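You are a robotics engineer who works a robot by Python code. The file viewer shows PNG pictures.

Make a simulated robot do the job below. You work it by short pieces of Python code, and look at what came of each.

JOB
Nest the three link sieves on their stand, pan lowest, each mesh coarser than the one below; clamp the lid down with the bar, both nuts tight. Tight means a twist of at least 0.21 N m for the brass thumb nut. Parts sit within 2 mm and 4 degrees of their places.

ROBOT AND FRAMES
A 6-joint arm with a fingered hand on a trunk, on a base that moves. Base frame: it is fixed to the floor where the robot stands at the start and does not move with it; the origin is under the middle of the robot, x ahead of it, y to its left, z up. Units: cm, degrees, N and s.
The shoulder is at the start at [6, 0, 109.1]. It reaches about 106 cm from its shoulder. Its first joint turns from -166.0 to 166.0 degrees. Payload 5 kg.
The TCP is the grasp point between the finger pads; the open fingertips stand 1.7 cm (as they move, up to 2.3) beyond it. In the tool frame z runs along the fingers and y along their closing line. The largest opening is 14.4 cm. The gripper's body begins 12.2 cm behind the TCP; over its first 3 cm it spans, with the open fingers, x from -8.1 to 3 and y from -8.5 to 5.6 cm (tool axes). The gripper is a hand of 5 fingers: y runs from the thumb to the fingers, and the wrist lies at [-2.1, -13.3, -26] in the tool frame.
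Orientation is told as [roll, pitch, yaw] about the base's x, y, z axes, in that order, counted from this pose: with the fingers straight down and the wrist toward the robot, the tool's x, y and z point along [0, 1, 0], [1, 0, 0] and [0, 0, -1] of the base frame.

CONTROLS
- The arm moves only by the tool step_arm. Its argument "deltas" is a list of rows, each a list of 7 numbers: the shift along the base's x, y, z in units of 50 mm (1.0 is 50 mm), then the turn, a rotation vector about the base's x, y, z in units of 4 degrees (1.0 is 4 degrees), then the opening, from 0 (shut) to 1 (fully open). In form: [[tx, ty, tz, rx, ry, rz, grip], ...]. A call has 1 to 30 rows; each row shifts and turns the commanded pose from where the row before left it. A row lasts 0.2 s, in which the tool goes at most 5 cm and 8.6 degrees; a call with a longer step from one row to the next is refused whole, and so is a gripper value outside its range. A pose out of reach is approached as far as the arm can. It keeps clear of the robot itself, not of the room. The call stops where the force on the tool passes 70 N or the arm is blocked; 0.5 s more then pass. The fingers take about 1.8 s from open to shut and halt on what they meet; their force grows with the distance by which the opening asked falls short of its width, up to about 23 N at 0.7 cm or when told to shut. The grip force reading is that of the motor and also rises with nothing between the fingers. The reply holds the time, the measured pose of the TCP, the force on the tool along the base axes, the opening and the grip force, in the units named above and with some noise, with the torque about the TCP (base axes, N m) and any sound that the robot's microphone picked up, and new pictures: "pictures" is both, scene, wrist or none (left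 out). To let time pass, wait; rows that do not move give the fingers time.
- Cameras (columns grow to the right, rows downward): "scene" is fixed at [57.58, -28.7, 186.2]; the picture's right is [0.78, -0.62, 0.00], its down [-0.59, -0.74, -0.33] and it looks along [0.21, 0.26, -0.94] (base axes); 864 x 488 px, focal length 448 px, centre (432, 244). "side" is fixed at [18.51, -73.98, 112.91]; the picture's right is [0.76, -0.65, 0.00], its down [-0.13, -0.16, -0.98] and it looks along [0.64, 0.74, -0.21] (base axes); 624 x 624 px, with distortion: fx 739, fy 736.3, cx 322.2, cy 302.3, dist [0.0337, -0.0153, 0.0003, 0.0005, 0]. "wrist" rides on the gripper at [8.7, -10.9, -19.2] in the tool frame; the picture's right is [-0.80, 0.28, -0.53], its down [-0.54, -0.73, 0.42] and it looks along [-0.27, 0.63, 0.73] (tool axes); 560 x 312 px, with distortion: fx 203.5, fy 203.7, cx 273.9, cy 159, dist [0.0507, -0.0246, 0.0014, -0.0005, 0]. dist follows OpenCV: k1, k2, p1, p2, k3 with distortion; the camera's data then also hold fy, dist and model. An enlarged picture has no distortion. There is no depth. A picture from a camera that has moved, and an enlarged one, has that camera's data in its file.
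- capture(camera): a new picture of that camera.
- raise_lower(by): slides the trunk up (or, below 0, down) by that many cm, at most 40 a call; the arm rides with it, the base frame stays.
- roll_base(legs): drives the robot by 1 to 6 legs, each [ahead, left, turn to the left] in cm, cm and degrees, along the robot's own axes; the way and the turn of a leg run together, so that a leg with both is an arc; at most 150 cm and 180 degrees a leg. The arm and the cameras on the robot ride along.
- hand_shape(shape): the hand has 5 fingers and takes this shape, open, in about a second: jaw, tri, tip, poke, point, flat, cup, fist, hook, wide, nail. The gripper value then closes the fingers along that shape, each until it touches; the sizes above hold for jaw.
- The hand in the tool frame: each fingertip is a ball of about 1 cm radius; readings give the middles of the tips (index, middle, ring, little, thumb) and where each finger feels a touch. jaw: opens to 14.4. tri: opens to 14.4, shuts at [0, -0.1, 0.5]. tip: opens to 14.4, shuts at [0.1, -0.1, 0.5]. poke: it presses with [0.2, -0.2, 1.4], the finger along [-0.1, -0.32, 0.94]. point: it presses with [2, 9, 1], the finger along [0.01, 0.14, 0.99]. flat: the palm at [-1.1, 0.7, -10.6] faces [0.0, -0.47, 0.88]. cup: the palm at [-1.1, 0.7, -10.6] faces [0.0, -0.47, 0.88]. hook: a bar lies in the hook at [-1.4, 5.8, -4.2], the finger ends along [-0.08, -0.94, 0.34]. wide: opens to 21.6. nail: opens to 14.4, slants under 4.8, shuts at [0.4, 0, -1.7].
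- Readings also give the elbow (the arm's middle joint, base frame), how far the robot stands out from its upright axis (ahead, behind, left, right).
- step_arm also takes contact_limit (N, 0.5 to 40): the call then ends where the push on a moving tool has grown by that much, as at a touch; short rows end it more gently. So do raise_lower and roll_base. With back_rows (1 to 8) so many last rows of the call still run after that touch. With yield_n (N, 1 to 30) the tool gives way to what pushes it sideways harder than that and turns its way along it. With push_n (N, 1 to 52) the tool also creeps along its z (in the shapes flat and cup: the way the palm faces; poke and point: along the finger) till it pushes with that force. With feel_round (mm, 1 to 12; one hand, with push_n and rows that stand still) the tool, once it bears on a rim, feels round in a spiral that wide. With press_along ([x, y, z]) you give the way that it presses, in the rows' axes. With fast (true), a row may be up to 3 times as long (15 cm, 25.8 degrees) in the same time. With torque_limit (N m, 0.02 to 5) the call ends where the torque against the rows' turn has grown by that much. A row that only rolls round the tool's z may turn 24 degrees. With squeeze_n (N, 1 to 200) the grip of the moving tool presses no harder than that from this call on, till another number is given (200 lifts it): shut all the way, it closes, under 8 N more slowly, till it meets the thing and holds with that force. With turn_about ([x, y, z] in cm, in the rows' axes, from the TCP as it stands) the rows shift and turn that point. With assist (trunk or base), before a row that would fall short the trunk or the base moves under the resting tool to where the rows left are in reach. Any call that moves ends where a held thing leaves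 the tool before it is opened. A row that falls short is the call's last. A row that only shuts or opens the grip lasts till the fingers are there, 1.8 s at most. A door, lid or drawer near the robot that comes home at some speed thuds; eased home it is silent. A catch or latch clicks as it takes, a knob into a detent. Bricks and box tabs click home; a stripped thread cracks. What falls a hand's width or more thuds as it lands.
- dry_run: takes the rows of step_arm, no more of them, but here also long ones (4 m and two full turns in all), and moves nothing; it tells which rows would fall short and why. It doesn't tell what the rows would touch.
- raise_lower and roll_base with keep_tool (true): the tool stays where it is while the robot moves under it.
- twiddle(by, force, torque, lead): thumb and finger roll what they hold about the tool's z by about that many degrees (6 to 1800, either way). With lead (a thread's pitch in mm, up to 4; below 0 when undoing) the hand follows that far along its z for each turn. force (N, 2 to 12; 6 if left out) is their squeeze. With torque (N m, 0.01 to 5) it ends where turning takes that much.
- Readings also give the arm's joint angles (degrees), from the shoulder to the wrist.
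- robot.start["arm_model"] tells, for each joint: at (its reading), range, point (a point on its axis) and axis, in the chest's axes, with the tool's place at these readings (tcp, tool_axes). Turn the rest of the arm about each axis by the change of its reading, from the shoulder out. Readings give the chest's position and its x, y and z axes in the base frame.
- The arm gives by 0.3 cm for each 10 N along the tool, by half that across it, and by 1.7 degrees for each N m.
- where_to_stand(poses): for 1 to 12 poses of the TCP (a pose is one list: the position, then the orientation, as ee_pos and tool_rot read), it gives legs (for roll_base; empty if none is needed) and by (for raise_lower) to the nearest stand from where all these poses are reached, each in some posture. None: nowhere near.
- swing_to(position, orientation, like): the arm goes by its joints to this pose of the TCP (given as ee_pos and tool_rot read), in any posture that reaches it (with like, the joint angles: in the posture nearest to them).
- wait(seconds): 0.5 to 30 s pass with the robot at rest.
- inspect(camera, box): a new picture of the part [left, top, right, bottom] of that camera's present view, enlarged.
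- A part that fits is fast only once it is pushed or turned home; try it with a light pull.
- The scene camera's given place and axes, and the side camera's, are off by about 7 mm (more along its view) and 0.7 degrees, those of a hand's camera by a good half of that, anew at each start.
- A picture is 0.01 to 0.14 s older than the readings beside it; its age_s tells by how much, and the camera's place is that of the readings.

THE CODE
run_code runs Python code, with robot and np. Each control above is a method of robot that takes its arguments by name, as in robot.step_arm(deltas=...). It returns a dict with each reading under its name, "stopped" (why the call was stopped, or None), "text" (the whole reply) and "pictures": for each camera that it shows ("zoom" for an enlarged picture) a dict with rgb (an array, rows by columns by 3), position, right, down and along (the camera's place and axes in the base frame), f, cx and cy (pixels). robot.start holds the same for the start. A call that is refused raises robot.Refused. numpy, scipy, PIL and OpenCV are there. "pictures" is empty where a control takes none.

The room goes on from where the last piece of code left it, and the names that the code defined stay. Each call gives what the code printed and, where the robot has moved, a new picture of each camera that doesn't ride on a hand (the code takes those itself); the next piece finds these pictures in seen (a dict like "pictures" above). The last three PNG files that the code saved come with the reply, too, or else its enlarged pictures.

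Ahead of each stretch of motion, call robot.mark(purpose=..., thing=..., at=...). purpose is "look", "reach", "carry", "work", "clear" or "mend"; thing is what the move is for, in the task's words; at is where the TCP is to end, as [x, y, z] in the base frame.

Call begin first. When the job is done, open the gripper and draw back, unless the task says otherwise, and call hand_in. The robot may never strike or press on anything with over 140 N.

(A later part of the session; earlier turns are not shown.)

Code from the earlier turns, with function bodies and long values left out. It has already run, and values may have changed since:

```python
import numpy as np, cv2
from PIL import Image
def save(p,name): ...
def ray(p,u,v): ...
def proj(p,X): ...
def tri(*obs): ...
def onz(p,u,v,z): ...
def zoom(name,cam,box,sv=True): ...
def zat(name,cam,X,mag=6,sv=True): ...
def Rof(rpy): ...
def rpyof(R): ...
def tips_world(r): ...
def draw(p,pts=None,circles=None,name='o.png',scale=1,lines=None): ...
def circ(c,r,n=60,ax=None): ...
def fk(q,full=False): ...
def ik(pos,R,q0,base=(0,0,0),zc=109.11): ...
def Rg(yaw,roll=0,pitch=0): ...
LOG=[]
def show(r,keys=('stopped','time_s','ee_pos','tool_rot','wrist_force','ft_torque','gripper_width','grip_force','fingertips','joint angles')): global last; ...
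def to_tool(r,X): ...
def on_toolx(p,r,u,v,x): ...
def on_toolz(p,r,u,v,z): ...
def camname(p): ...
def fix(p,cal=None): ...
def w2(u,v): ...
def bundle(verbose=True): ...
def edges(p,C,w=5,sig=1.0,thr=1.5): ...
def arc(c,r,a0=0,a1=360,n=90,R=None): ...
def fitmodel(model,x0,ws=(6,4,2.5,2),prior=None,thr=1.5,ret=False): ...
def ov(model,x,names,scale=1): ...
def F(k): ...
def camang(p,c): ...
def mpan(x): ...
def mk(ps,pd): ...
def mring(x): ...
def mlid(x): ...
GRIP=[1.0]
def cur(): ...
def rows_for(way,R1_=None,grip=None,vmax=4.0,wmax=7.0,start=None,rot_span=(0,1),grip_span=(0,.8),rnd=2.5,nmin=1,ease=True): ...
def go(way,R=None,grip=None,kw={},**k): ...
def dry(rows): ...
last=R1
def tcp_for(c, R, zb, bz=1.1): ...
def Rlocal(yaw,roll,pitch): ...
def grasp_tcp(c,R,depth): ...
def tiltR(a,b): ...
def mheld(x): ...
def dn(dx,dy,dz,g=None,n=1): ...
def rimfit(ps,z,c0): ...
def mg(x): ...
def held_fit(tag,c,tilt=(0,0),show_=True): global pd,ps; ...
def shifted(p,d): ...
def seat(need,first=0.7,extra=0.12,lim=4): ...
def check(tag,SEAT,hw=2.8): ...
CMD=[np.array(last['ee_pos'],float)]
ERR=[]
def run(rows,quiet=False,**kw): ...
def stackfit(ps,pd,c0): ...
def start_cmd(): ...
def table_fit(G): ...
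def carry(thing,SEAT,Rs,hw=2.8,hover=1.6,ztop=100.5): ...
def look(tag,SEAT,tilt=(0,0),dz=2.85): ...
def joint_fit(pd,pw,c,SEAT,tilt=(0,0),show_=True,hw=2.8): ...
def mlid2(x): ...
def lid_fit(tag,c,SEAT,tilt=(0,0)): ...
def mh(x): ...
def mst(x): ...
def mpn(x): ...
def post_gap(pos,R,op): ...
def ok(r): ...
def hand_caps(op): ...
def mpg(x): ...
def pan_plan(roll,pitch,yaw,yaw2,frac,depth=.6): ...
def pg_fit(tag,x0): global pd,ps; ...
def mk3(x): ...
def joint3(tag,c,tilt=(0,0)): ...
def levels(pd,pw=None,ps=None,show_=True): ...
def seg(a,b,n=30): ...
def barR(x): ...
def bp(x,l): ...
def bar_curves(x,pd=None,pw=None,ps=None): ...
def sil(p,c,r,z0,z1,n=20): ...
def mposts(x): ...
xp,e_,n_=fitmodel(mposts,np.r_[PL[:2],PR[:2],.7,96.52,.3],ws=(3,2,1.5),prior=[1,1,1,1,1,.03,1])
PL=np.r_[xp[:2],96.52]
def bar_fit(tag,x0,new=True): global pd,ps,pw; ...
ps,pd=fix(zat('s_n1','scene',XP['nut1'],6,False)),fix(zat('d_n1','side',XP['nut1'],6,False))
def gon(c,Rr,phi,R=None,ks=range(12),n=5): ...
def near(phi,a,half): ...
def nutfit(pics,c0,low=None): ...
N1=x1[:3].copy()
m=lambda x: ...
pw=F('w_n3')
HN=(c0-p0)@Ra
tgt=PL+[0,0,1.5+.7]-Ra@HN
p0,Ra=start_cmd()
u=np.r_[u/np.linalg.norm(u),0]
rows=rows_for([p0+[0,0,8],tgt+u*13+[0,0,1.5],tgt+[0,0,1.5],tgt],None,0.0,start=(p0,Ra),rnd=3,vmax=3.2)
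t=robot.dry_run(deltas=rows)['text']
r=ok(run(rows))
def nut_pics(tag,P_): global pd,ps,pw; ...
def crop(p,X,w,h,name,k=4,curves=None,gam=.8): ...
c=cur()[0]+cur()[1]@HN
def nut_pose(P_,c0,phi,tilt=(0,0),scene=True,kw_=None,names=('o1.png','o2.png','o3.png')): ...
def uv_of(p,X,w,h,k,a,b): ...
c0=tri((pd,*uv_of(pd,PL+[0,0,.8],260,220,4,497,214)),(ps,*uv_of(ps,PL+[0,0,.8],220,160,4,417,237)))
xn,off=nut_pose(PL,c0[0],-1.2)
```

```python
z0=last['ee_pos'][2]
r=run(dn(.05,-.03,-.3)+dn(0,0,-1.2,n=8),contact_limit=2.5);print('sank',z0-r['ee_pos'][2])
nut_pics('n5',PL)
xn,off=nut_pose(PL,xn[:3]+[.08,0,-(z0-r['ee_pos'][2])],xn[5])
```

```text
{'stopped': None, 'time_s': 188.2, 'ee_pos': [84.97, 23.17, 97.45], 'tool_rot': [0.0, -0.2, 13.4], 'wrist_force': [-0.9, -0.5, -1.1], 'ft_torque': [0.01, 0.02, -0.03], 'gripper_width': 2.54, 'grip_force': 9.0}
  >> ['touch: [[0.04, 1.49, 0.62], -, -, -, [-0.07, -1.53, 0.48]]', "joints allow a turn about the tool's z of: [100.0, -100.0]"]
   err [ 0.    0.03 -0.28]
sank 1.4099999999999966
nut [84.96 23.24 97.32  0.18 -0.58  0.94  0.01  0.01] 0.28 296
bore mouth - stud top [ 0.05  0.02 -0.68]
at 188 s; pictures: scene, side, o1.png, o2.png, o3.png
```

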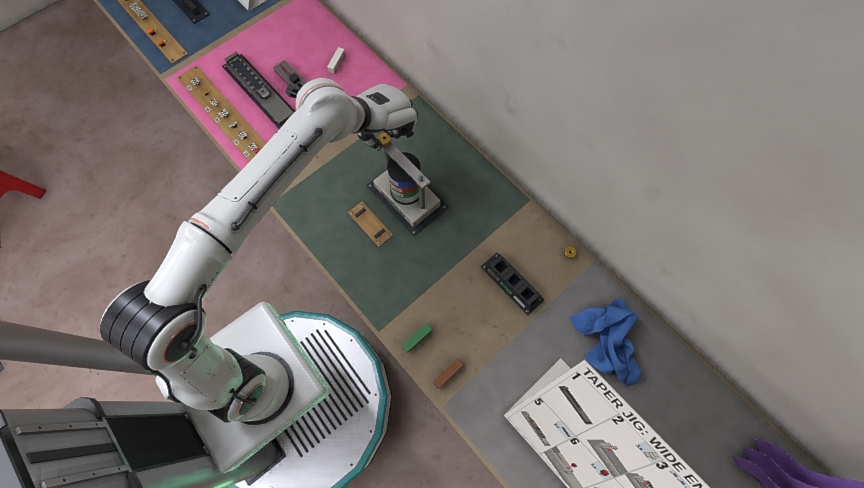

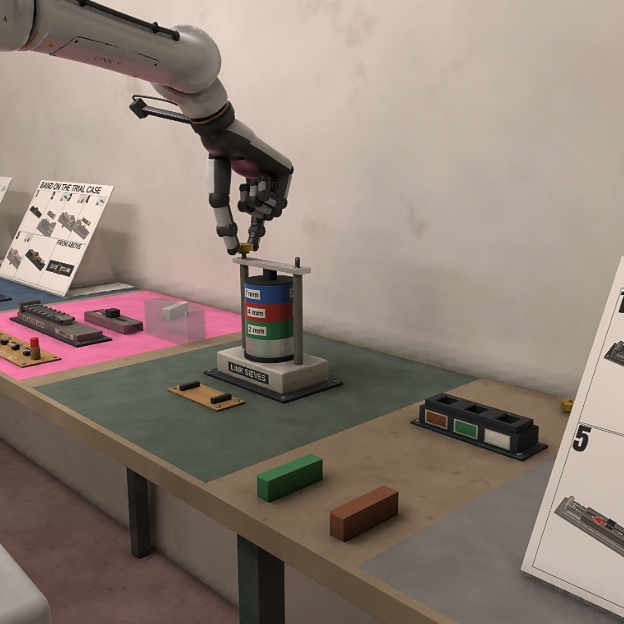

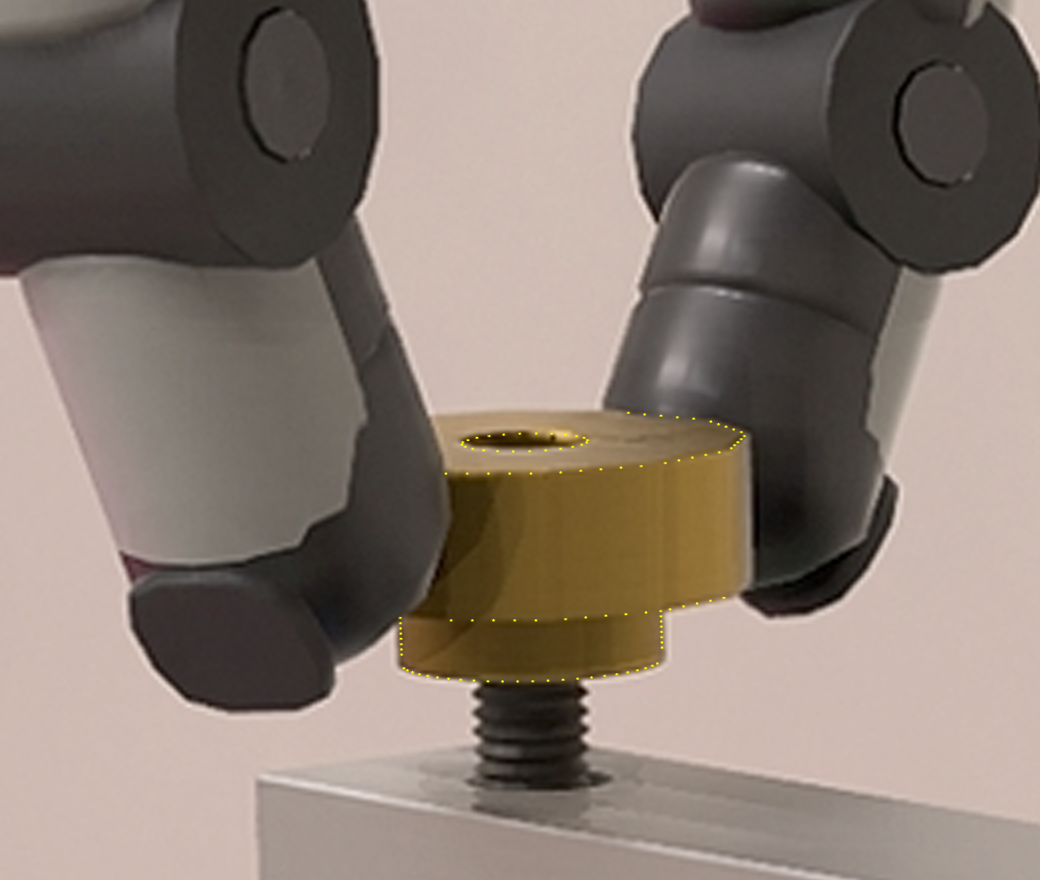

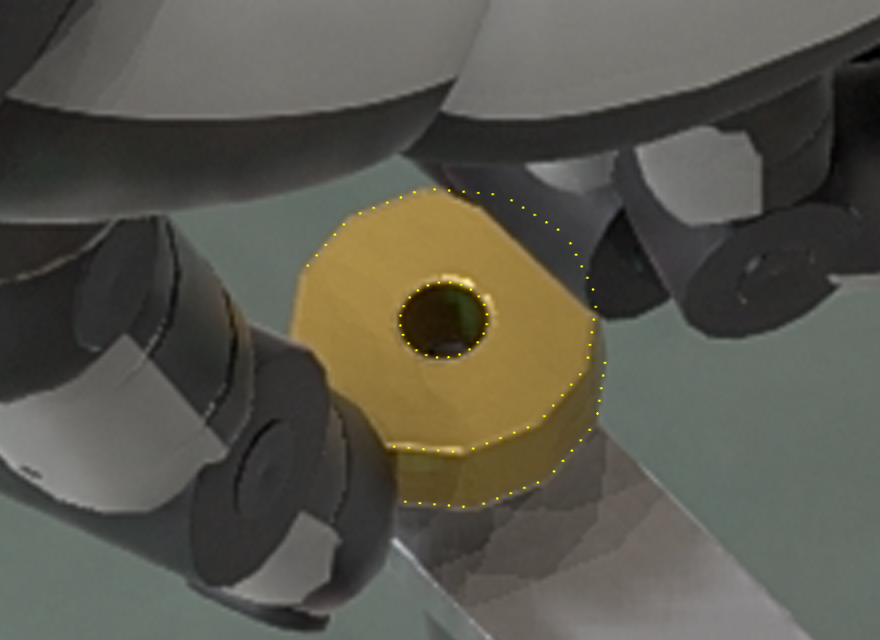

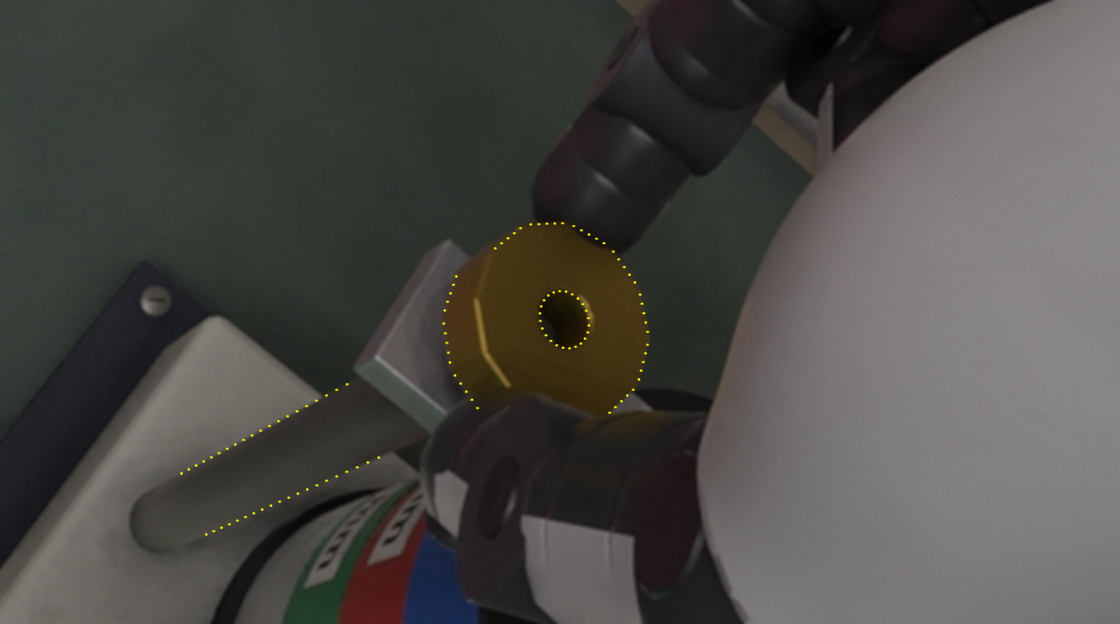

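```python
z0=last['ee_pos'][2]
r=run(dn(-.02,0,-.8,n=6),contact_limit=2.5);print('sank',z0-r['ee_pos'][2])
nut_pics('n6',PL)
xn,off=nut_pose(PL,xn[:3]+[-.03,0,-(z0-r['ee_pos'][2])],xn[5])
```

```text
{'stopped': "stopped in row 5: the force on the tool changed by as much as was asked; the commanded pose now lies on the row's line, as far along as the tool got", 'time_s': 189.8, 'ee_pos': [85.02, 23.17, 97.22], 'tool_rot': [-0.1, -0.2, 13.4], 'wrist_force': [-0.8, -0.2, 1.8], 'ft_torque': [0.0, 0.0, -0.04], 'gripper_width': 2.52, 'grip_force': 9.2}
  >> ['touch: [[0.12, 1.53, 0.6], -, -, -, [-0.02, -1.44, 0.4]]', "joints allow a turn about the tool's z of: [100.0, -100.0]", "stopped in row 5: the force on the tool changed by as much as was asked; the commanded pose now lies on the row's line, as far along as the tool got"]
sank 0.23000000000000398
nut [84.92 23.2  97.03  0.05 -0.34  1.32  0.08  0.08] 0.26 299
bore mouth - stud top [-0.   -0.02 -0.97]
at 190 s; pictures: scene, side, o1.png, o2.png, o3.png
```

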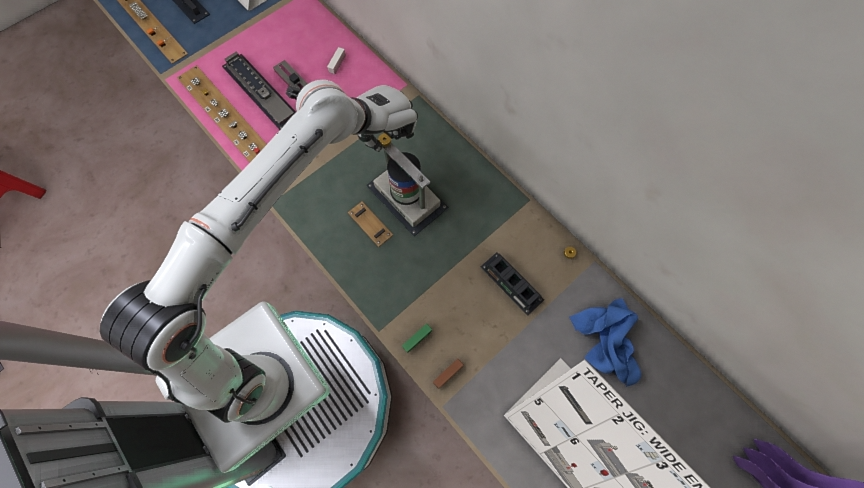

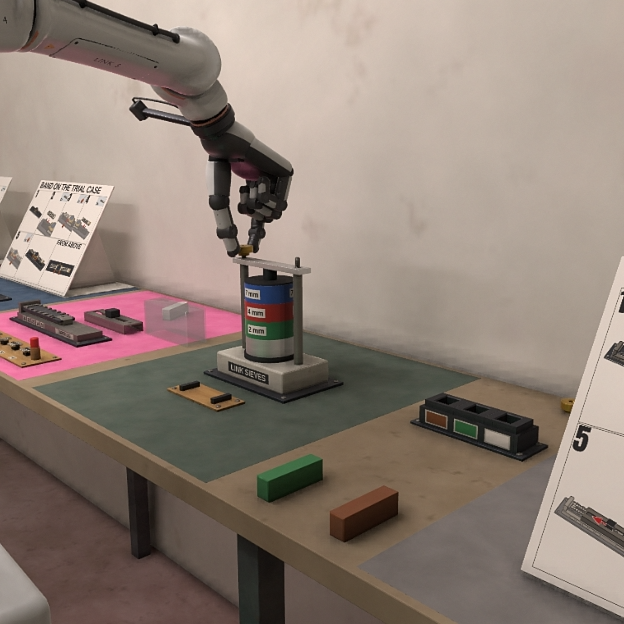

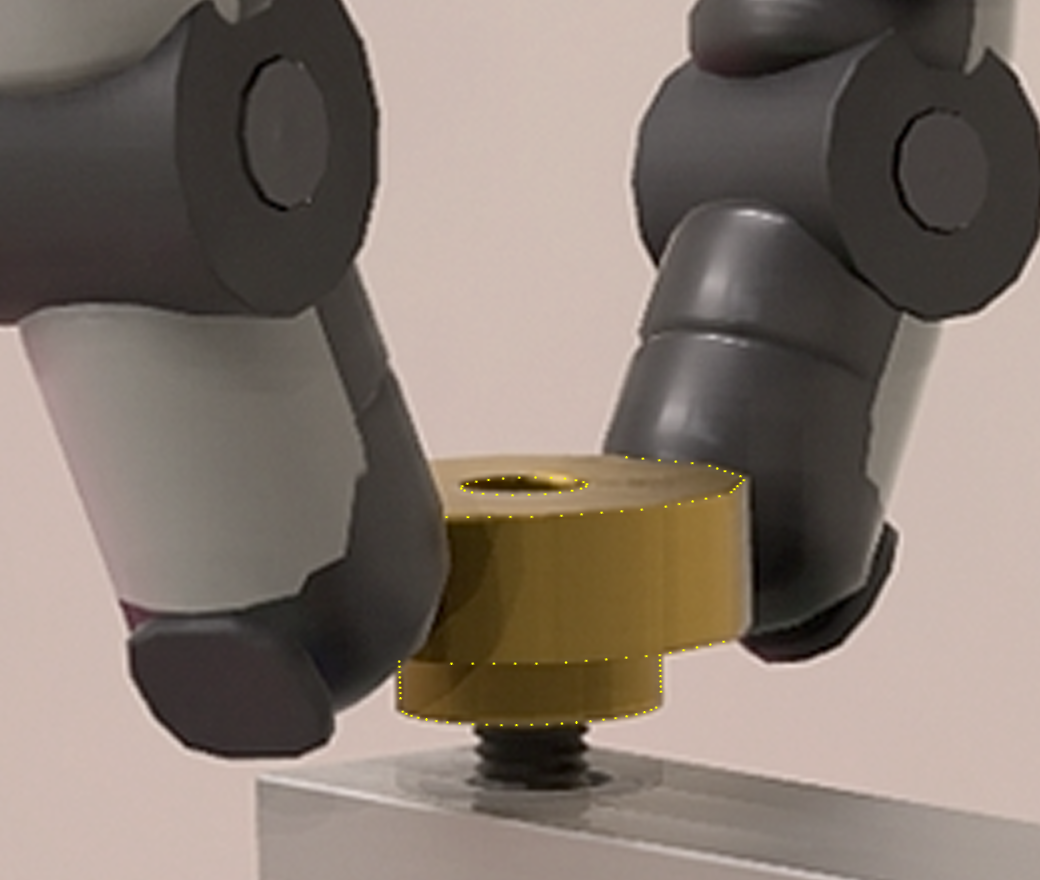

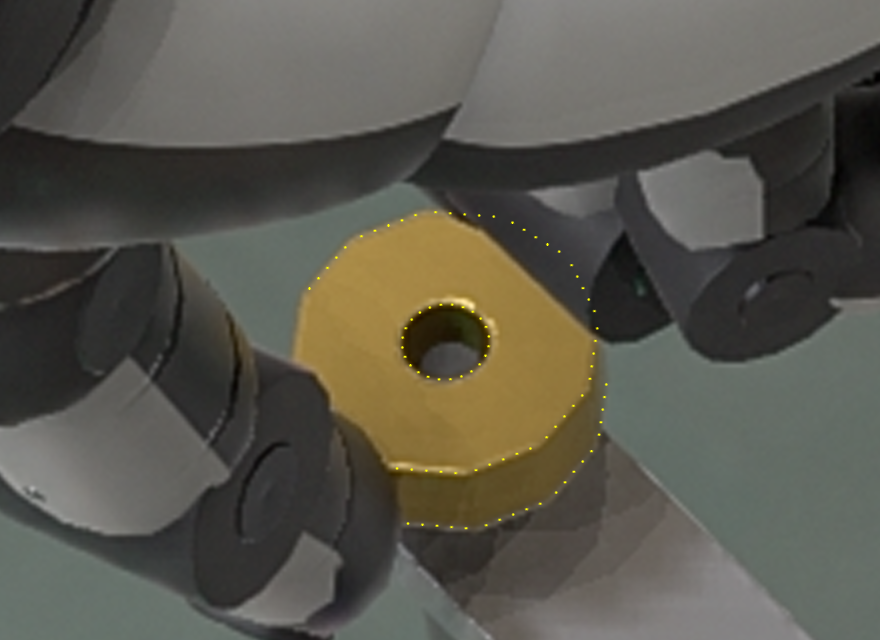

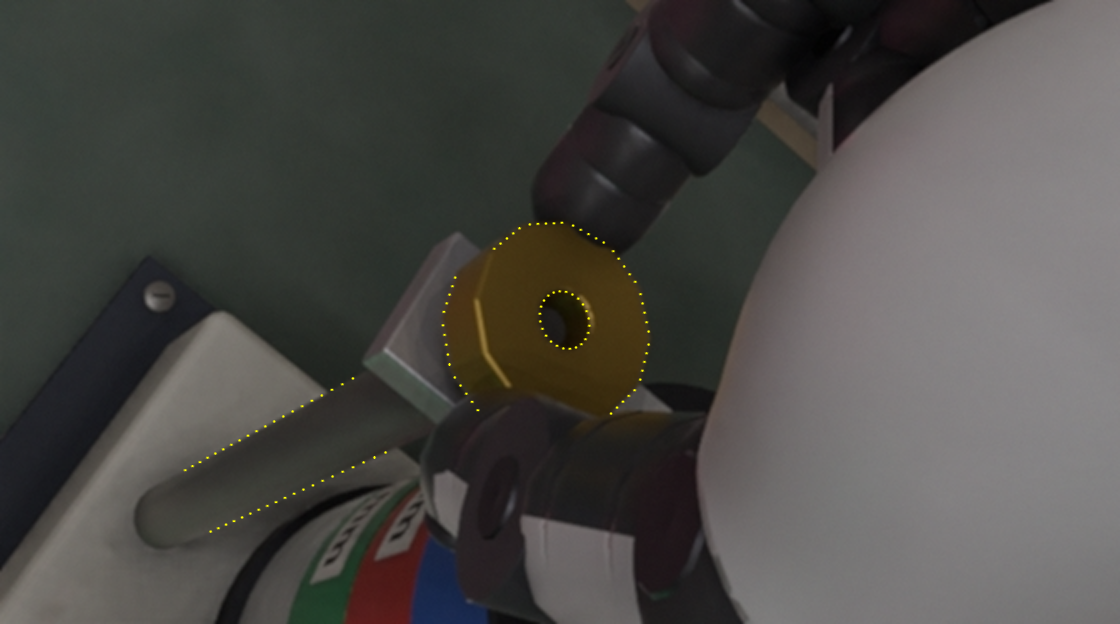

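```python
robot.mark(purpose='work',thing='left brass thumb nut',at=[85.0,23.2,96.65])
r=robot.twiddle(by=900,force=7,torque=0.28,lead=1.25);last=r;print(r['text'])
nut_pics('n7',PL);crop(pd,PL+[0,0,.3],260,220,'o1.png');crop(ps,PL+[0,0,.3],220,160,'o2.png')
```

```text
time_s: 233.6
ee_pos: [85.0, 23.0, 96.89]
tool_rot: [-0.1, -0.2, 13.4]
wrist_force: [-0.3, -0.4, -0.8]
ft_torque: [0.0, -0.01, 0.03]
gripper_width: 3.01
grip_force: 0.1
shape: tip
fingertips: [[0.85, 2.61, 0.63], [-1.26, -0.49, -7.26], [-3.5, -0.86, -8.28], [-5.12, -0.93, -9.38], [-0.76, -2.67, 0.43]]
joint angles: [-21.2, 6.0, 0.0, 90.7, -21.1, 54.2, -3.3]
elbow: [33.92, 2.95, 124.02]
trunk travel left (down, up): [-30.0, 29.0]
robot x, y, heading: [20.9, -0.27, -0.1]
stands out: [70.7, 31.9, 31.9, 31.9]
chest position: [21.01, 0.08, 89.22]
chest axes: [[1.0, 0.0045, -0.0009], [-0.0045, 1.0, -0.0009], [0.0009, 0.0009, 1.0]]
fingers rolled: 900.0
strokes: 22
at 234 s; pictures: scene, side, o1.png, o2.png
```

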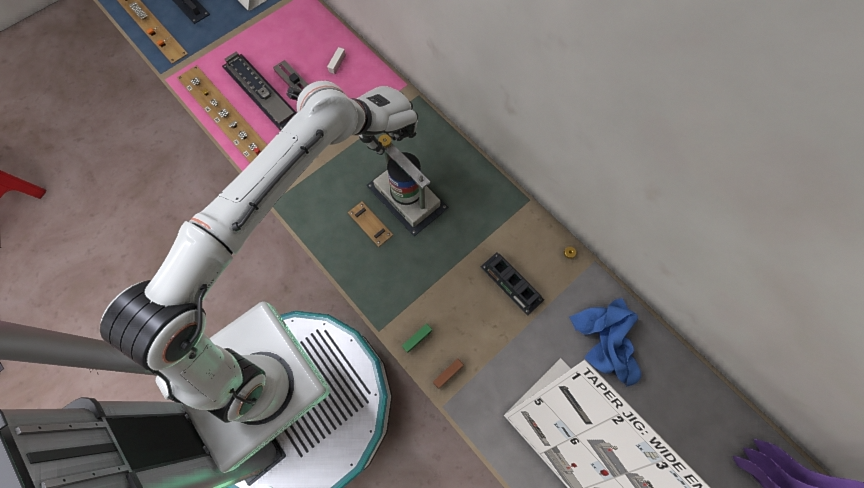

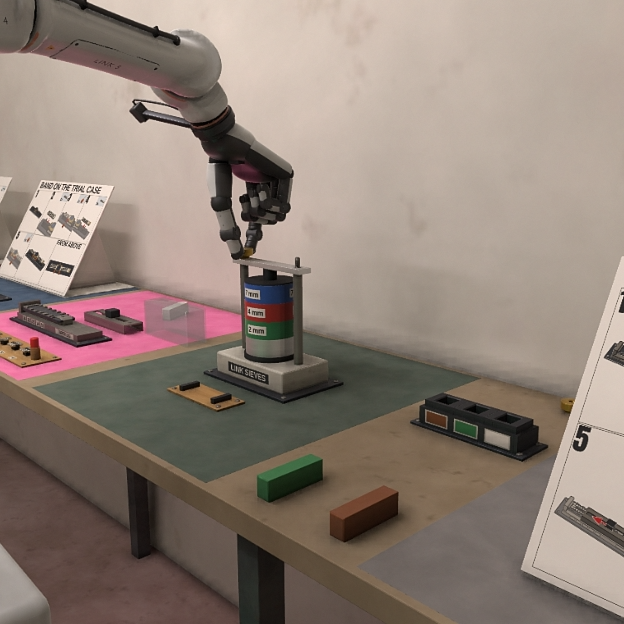

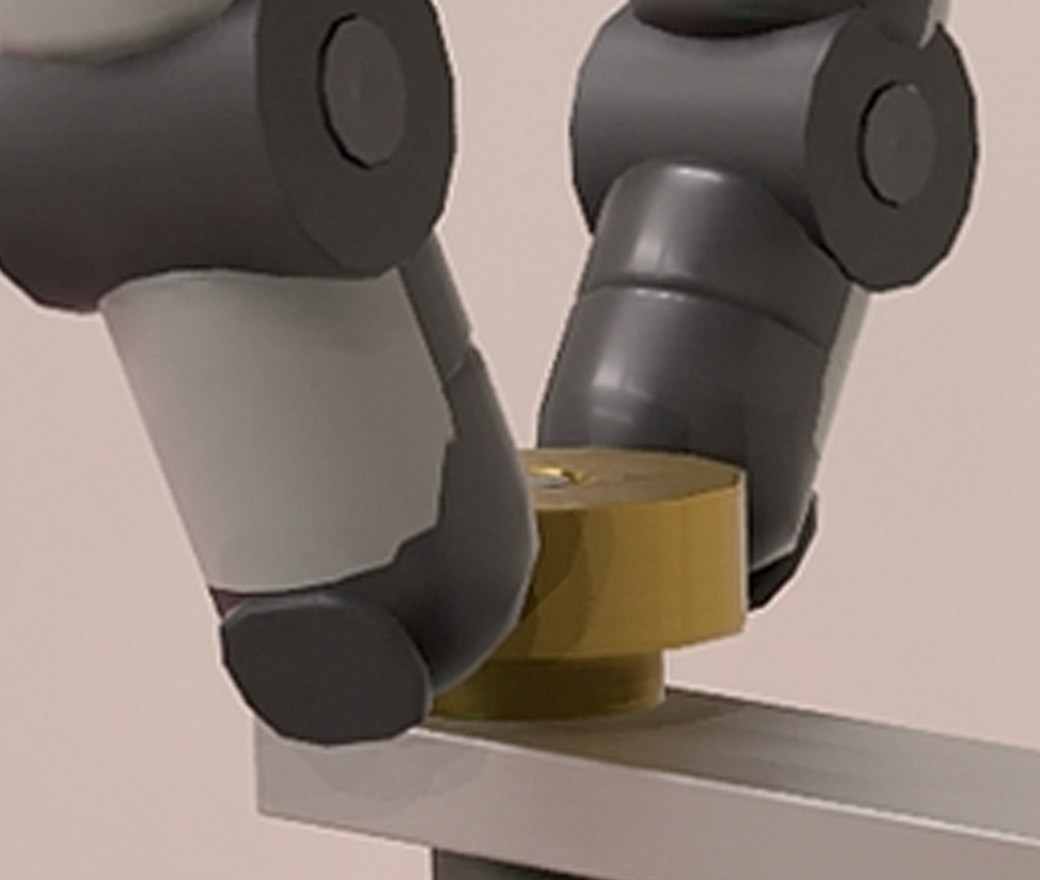

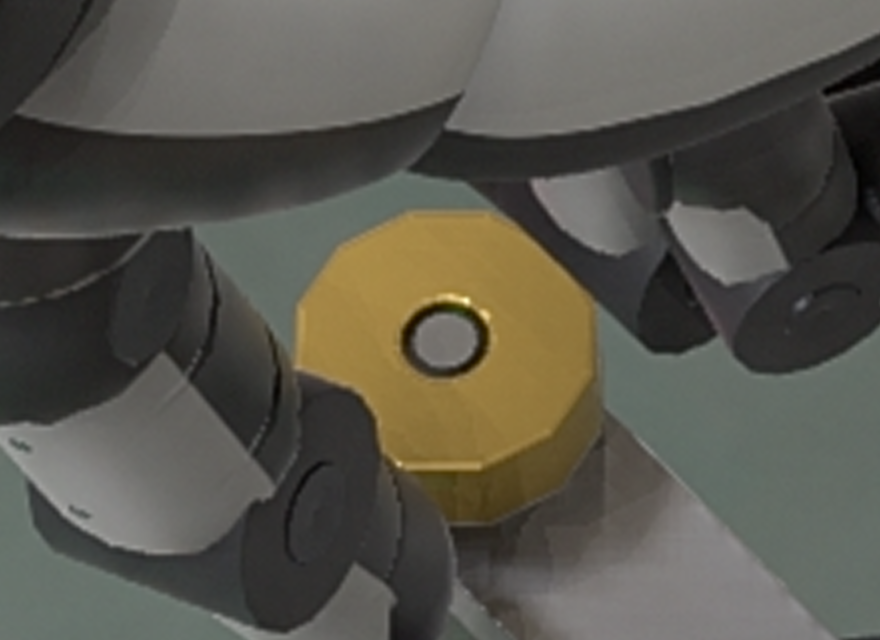

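```python
nut_pics('L5',PL)
crop(pd,PL+[0,0,-.5],400,320,'o1.png')
draw(pw,None,[],'o2.png',2)
print(tips_world(last))
```

```text
[[ 87.34  24.43  96.27]
 [ 84.79  21.67 104.15]
 [ 84.94  19.4  105.17]
 [ 85.25  17.81 106.28]
 [ 82.58  21.64  96.45]]
at 234 s; pictures: o1.png, o2.png
```

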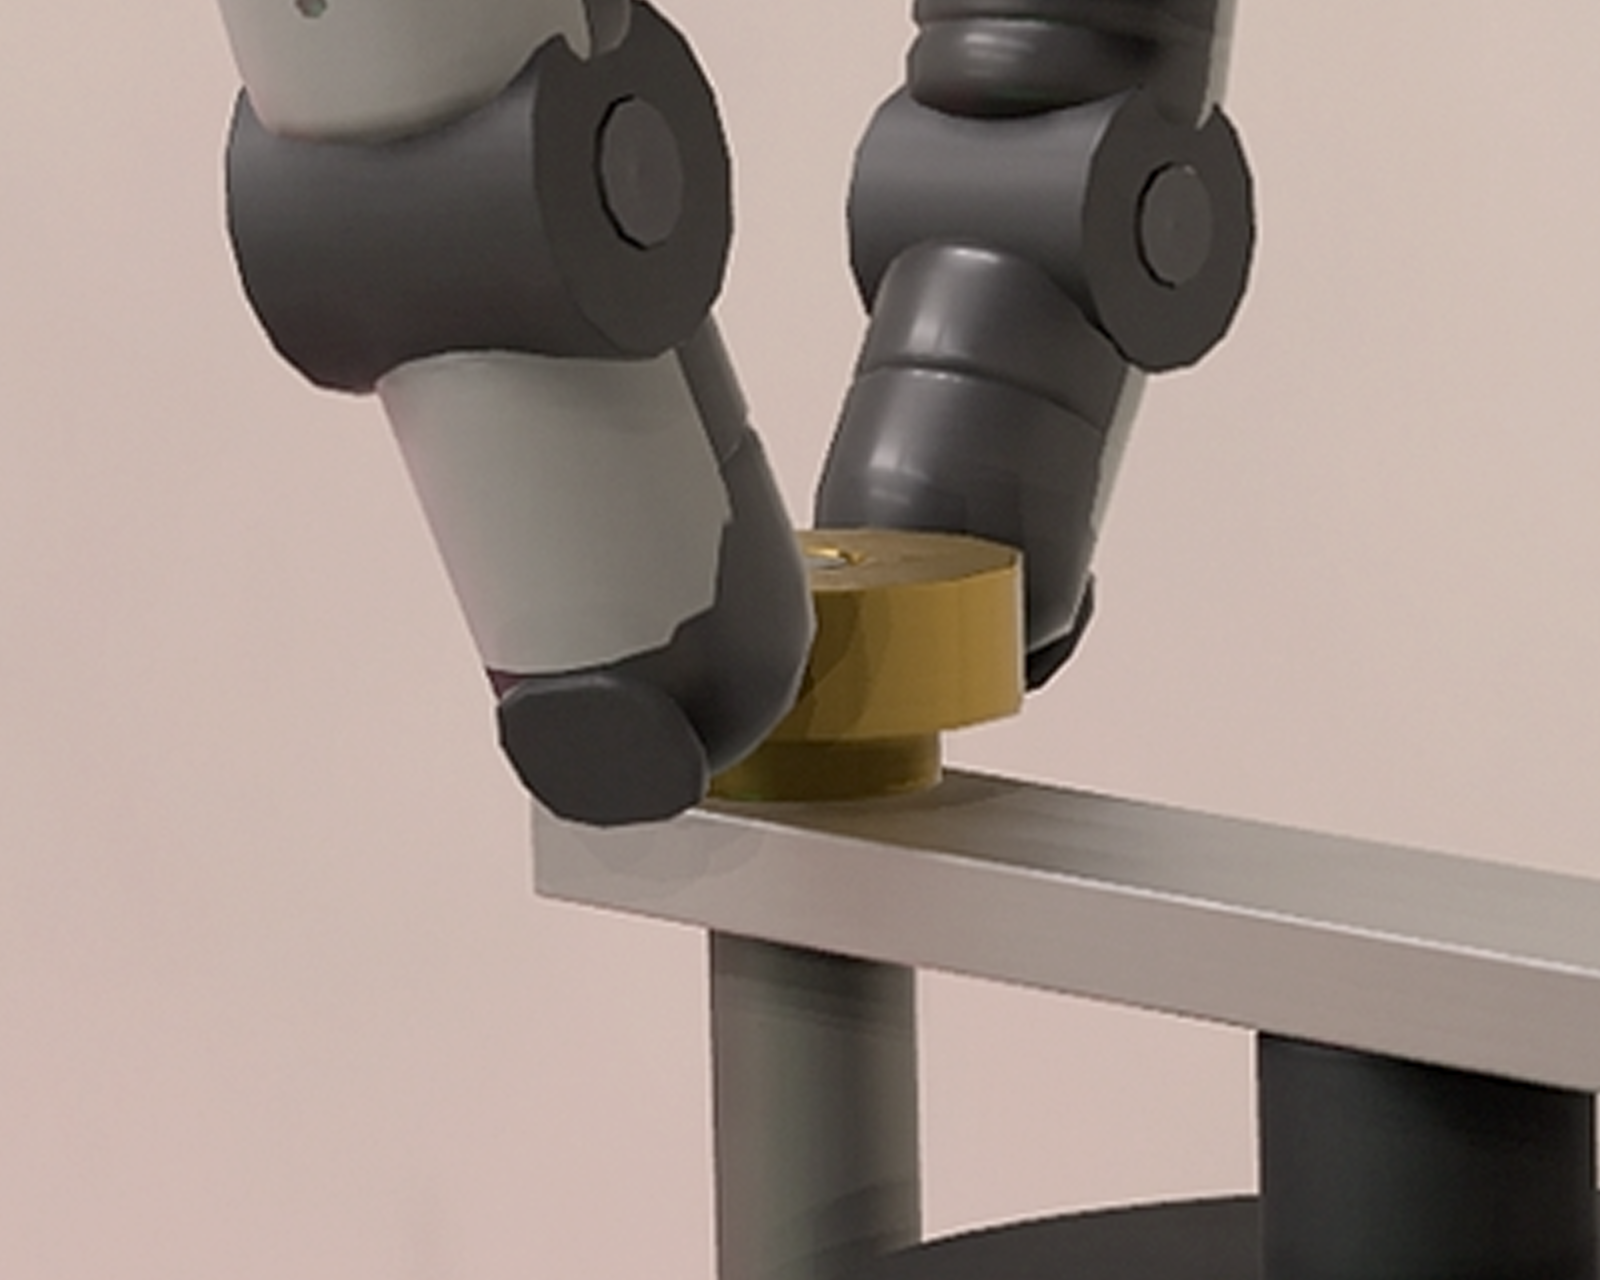

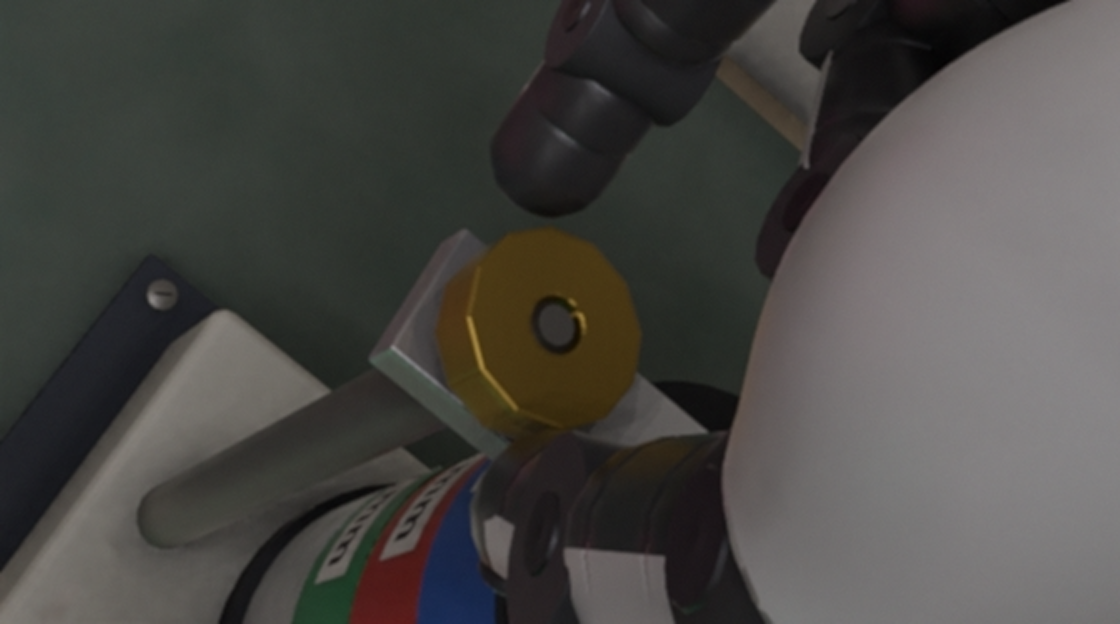

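```python
CMD[0]=np.array(last['ee_pos'],float);ERR.clear();GRIP[0]=0.23
robot.mark(purpose='work',thing='left brass thumb nut',at=[84.93,23.2,96.6])
ok(run(dn(-.05,.2,-.3,g=.23)))
print(tips_world(last)[[0,4]])
r=robot.twiddle(by=540,force=7,torque=0.28,lead=1.25);LOG.append(r);last=r
print(r['text'])
CMD[0]=np.array(last['ee_pos'],float);ERR.clear();GRIP[0]=0.23
nut_pics('L6',PL)
crop(pd,PL+[0,0,-.5],400,320,'o1.png')
draw(pw,None,[],'o2.png',2)
```

```text
{'stopped': None, 'time_s': 234.2, 'ee_pos': [85.04, 23.36, 96.53], 'tool_rot': [-0.1, -0.2, 13.4], 'wrist_force': [0.5, -0.6, -0.2], 'ft_torque': [0.06, 0.01, 0.01], 'gripper_width': 3.31, 'grip_force': 0.0}
  >> ["joints allow a turn about the tool's z of: [100.0, -110.0]"]
   err [ 0.09  0.16 -0.06]
[[87.72 23.97 95.93]
 [82.28 22.69 96.09]]
time_s: 312.5
ee_pos: [86.46, 24.48, 96.11]
tool_rot: [1.1, -0.3, -35.1]
wrist_force: [-2.8, 5.9, 0.7]
mean force: [1.6, 8.05, 0.17]
ft_torque: [-0.01, 0.04, -0.03]
gripper_width: 0.01
grip_force: 20.0
shape: tip
fingertips: [[0.48, -0.82, -0.02], [-1.19, -0.5, -7.7], [-3.7, -0.81, -8.72], [-5.03, -0.99, -9.62], [-0.08, -2.24, 0.4]]
joint angles: [-32.1, 17.3, 0.0, 77.6, -60.3, 85.1, 50.7]
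elbow: [38.99, 7.5, 121.66]
trunk travel left (down, up): [-30.0, 29.0]
robot x, y, heading: [20.9, -0.27, -0.1]
stands out: [71.7, 31.9, 40.0, 31.9]
chest position: [21.01, 0.14, 89.21]
chest axes: [[1.0, 0.0044, -0.0009], [-0.0045, 1.0, -0.0016], [0.0008, 0.0016, 1.0]]
fingers rolled: 311.0
strokes: 9
stopped: the grip shut on nothing
at 313 s; pictures: scene, side, o1.png, o2.png
```

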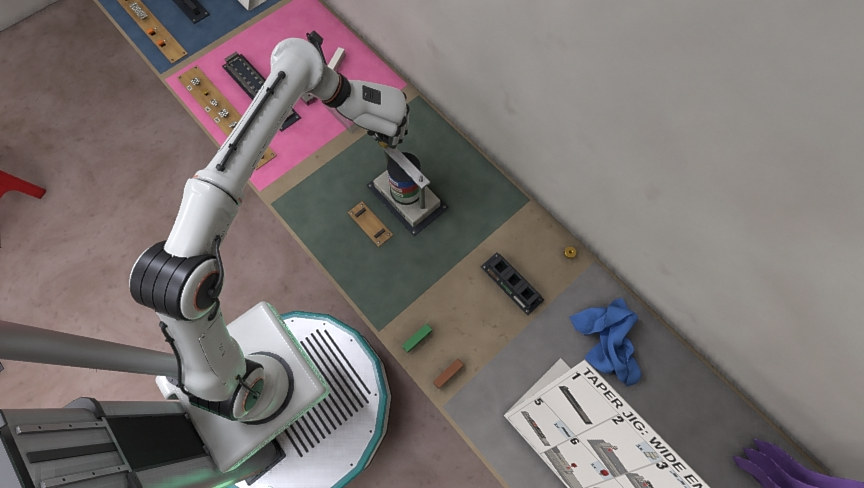

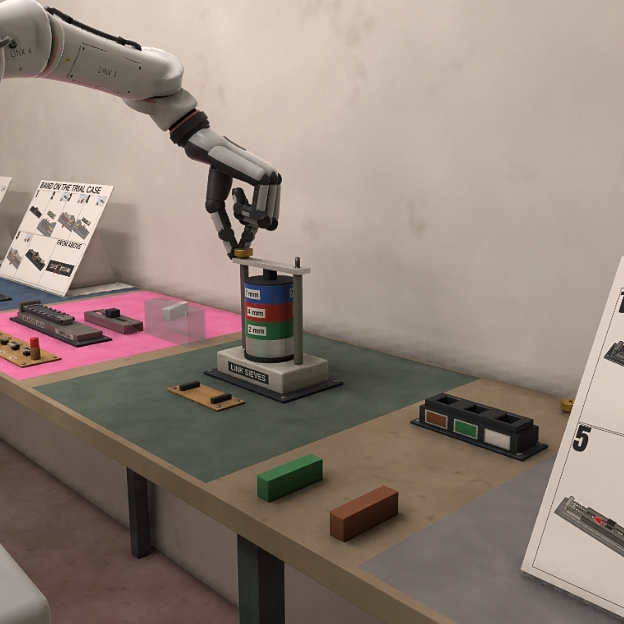

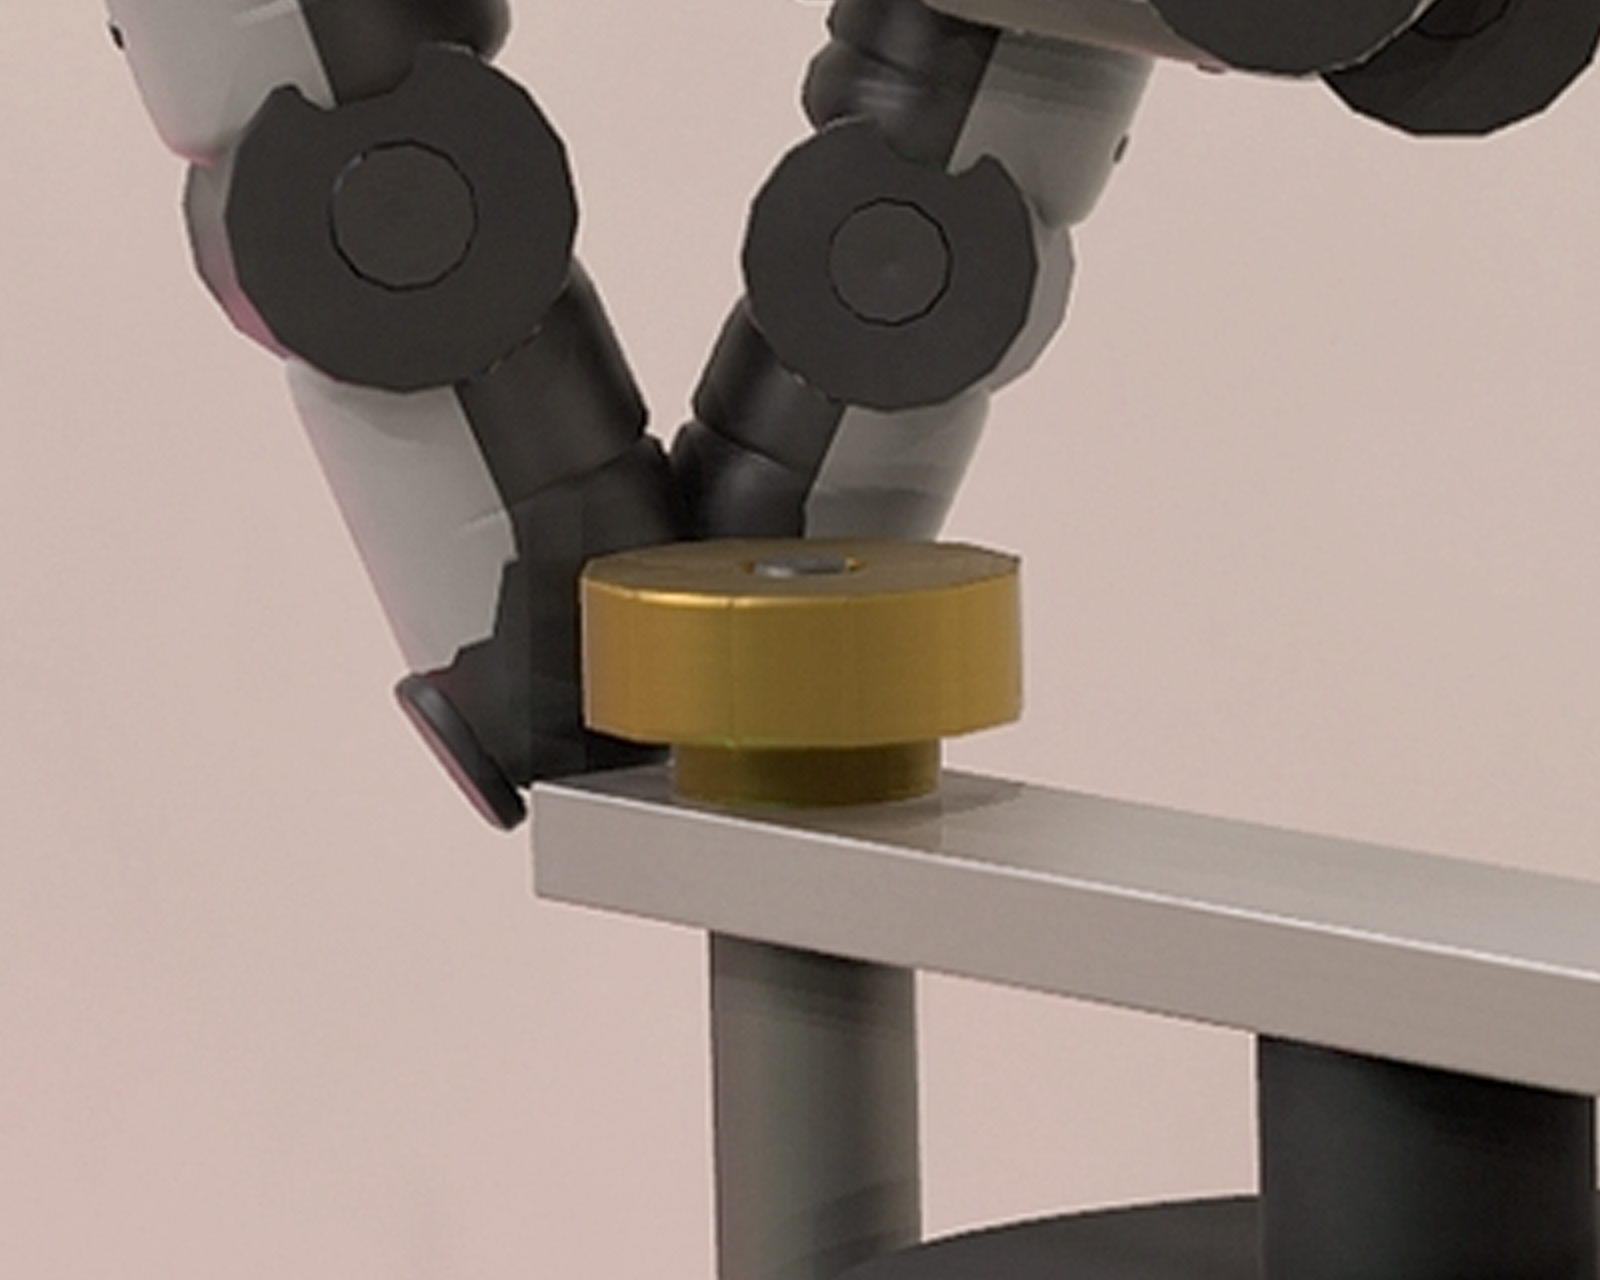

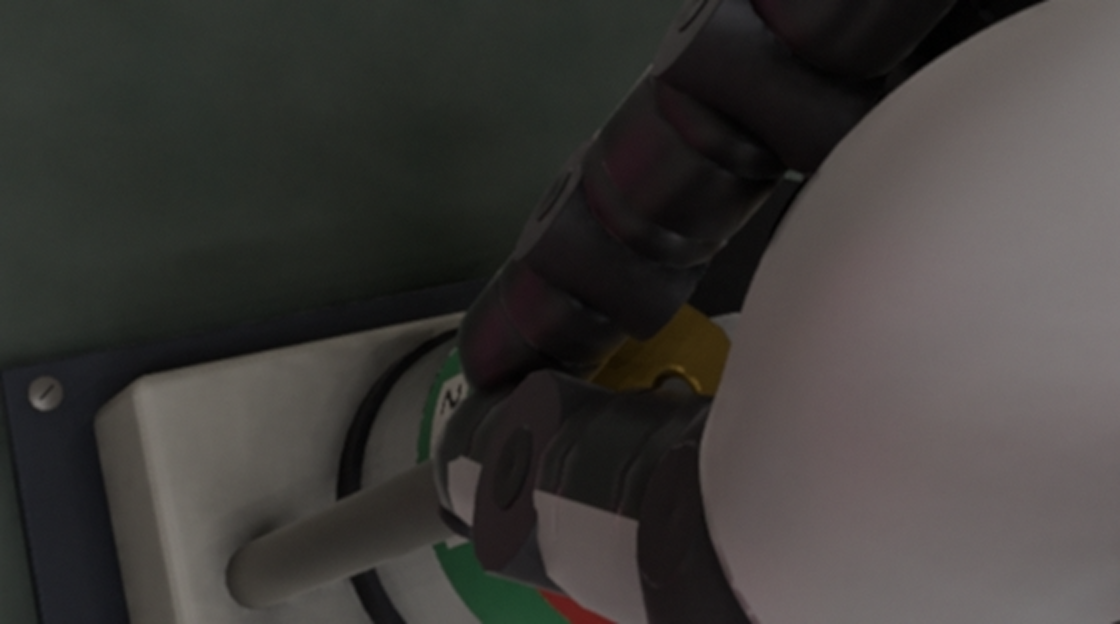

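```python
robot.mark(purpose='mend',thing='left brass thumb nut',at=[84.93,23.23,96.6])
GRIP[0]=0.05
p0=np.array(last['ee_pos'],float);CMD[0]=p0.copy();ERR.clear()
way=[p0+[.5,.75,.25],p0+[.5,.75,2.9],[84.93,23.23,99.2],[84.93,23.23,98.5]]
rows=rows_for(way,Rof([0,0,33]),.3,vmax=1.2,rot_span=(.3,.95),grip_span=(.1,.5),rnd=.8)
print(len(rows),robot.dry_run(deltas=rows)['text'])
ok(run(rows))
print(last['text'])
print(tips_world(last)[[0,4]])
nut_pics('L7',PL)
crop(pd,PL+[0,0,.5],400,320,'o1.png')
draw(pw,None,[],'o2.png',2)
```

```text
17 every row is in reach
fingertips at the last pose, as now bent (base frame): [[84.0, 22.9, 98.5], [85.2, 21.6, 106.3], [86.2, 19.4, 107.4], [86.9, 18.0, 108.2], [83.2, 21.6, 98.2]]
{'stopped': None, 'time_s': 316.2, 'ee_pos': [85.0, 22.85, 98.56], 'tool_rot': [0.1, -0.3, 32.8], 'wrist_force': [-1.2, 0.2, -0.1], 'ft_torque': [0.04, 0.02, -0.02], 'gripper_width': 4.26, 'grip_force': 0.1}
  >> ["joints allow a turn about the tool's z of: [120.0, -80.0]"]
   err [ 0.07 -0.38  0.06]
time_s: 316.2
ee_pos: [85.0, 22.85, 98.56]
tool_rot: [0.1, -0.3, 32.8]
wrist_force: [-1.2, 0.2, -0.1]
ft_torque: [0.04, 0.02, -0.02]
gripper_width: 4.26
grip_force: 0.1
shape: tip
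fingertips: [[0.04, 3.17, 0.59], [-1.21, -0.56, -6.67], [-3.46, -0.97, -7.91], [-5.1, -1.05, -8.78], [0.04, -3.29, 0.41]]
joint angles: [-15.6, 7.7, 0.0, 86.4, -2.6, 59.3, -38.0]
elbow: [35.19, 2.33, 123.6]
joints allow a turn about the tool's z of: [120.0, -80.0]
trunk travel left (down, up): [-30.0, 29.0]
robot x, y, heading: [20.9, -0.27, -0.1]
stands out: [71.7, 31.9, 31.9, 31.9]
chest position: [21.01, 0.08, 89.22]
chest axes: [[1.0, 0.0045, -0.001], [-0.0045, 1.0, -0.0008], [0.001, 0.0009, 1.0]]
[[87.64 24.6  97.99]
 [82.21 21.1  98.13]]
at 316 s; pictures: scene, side, o1.png, o2.png
```

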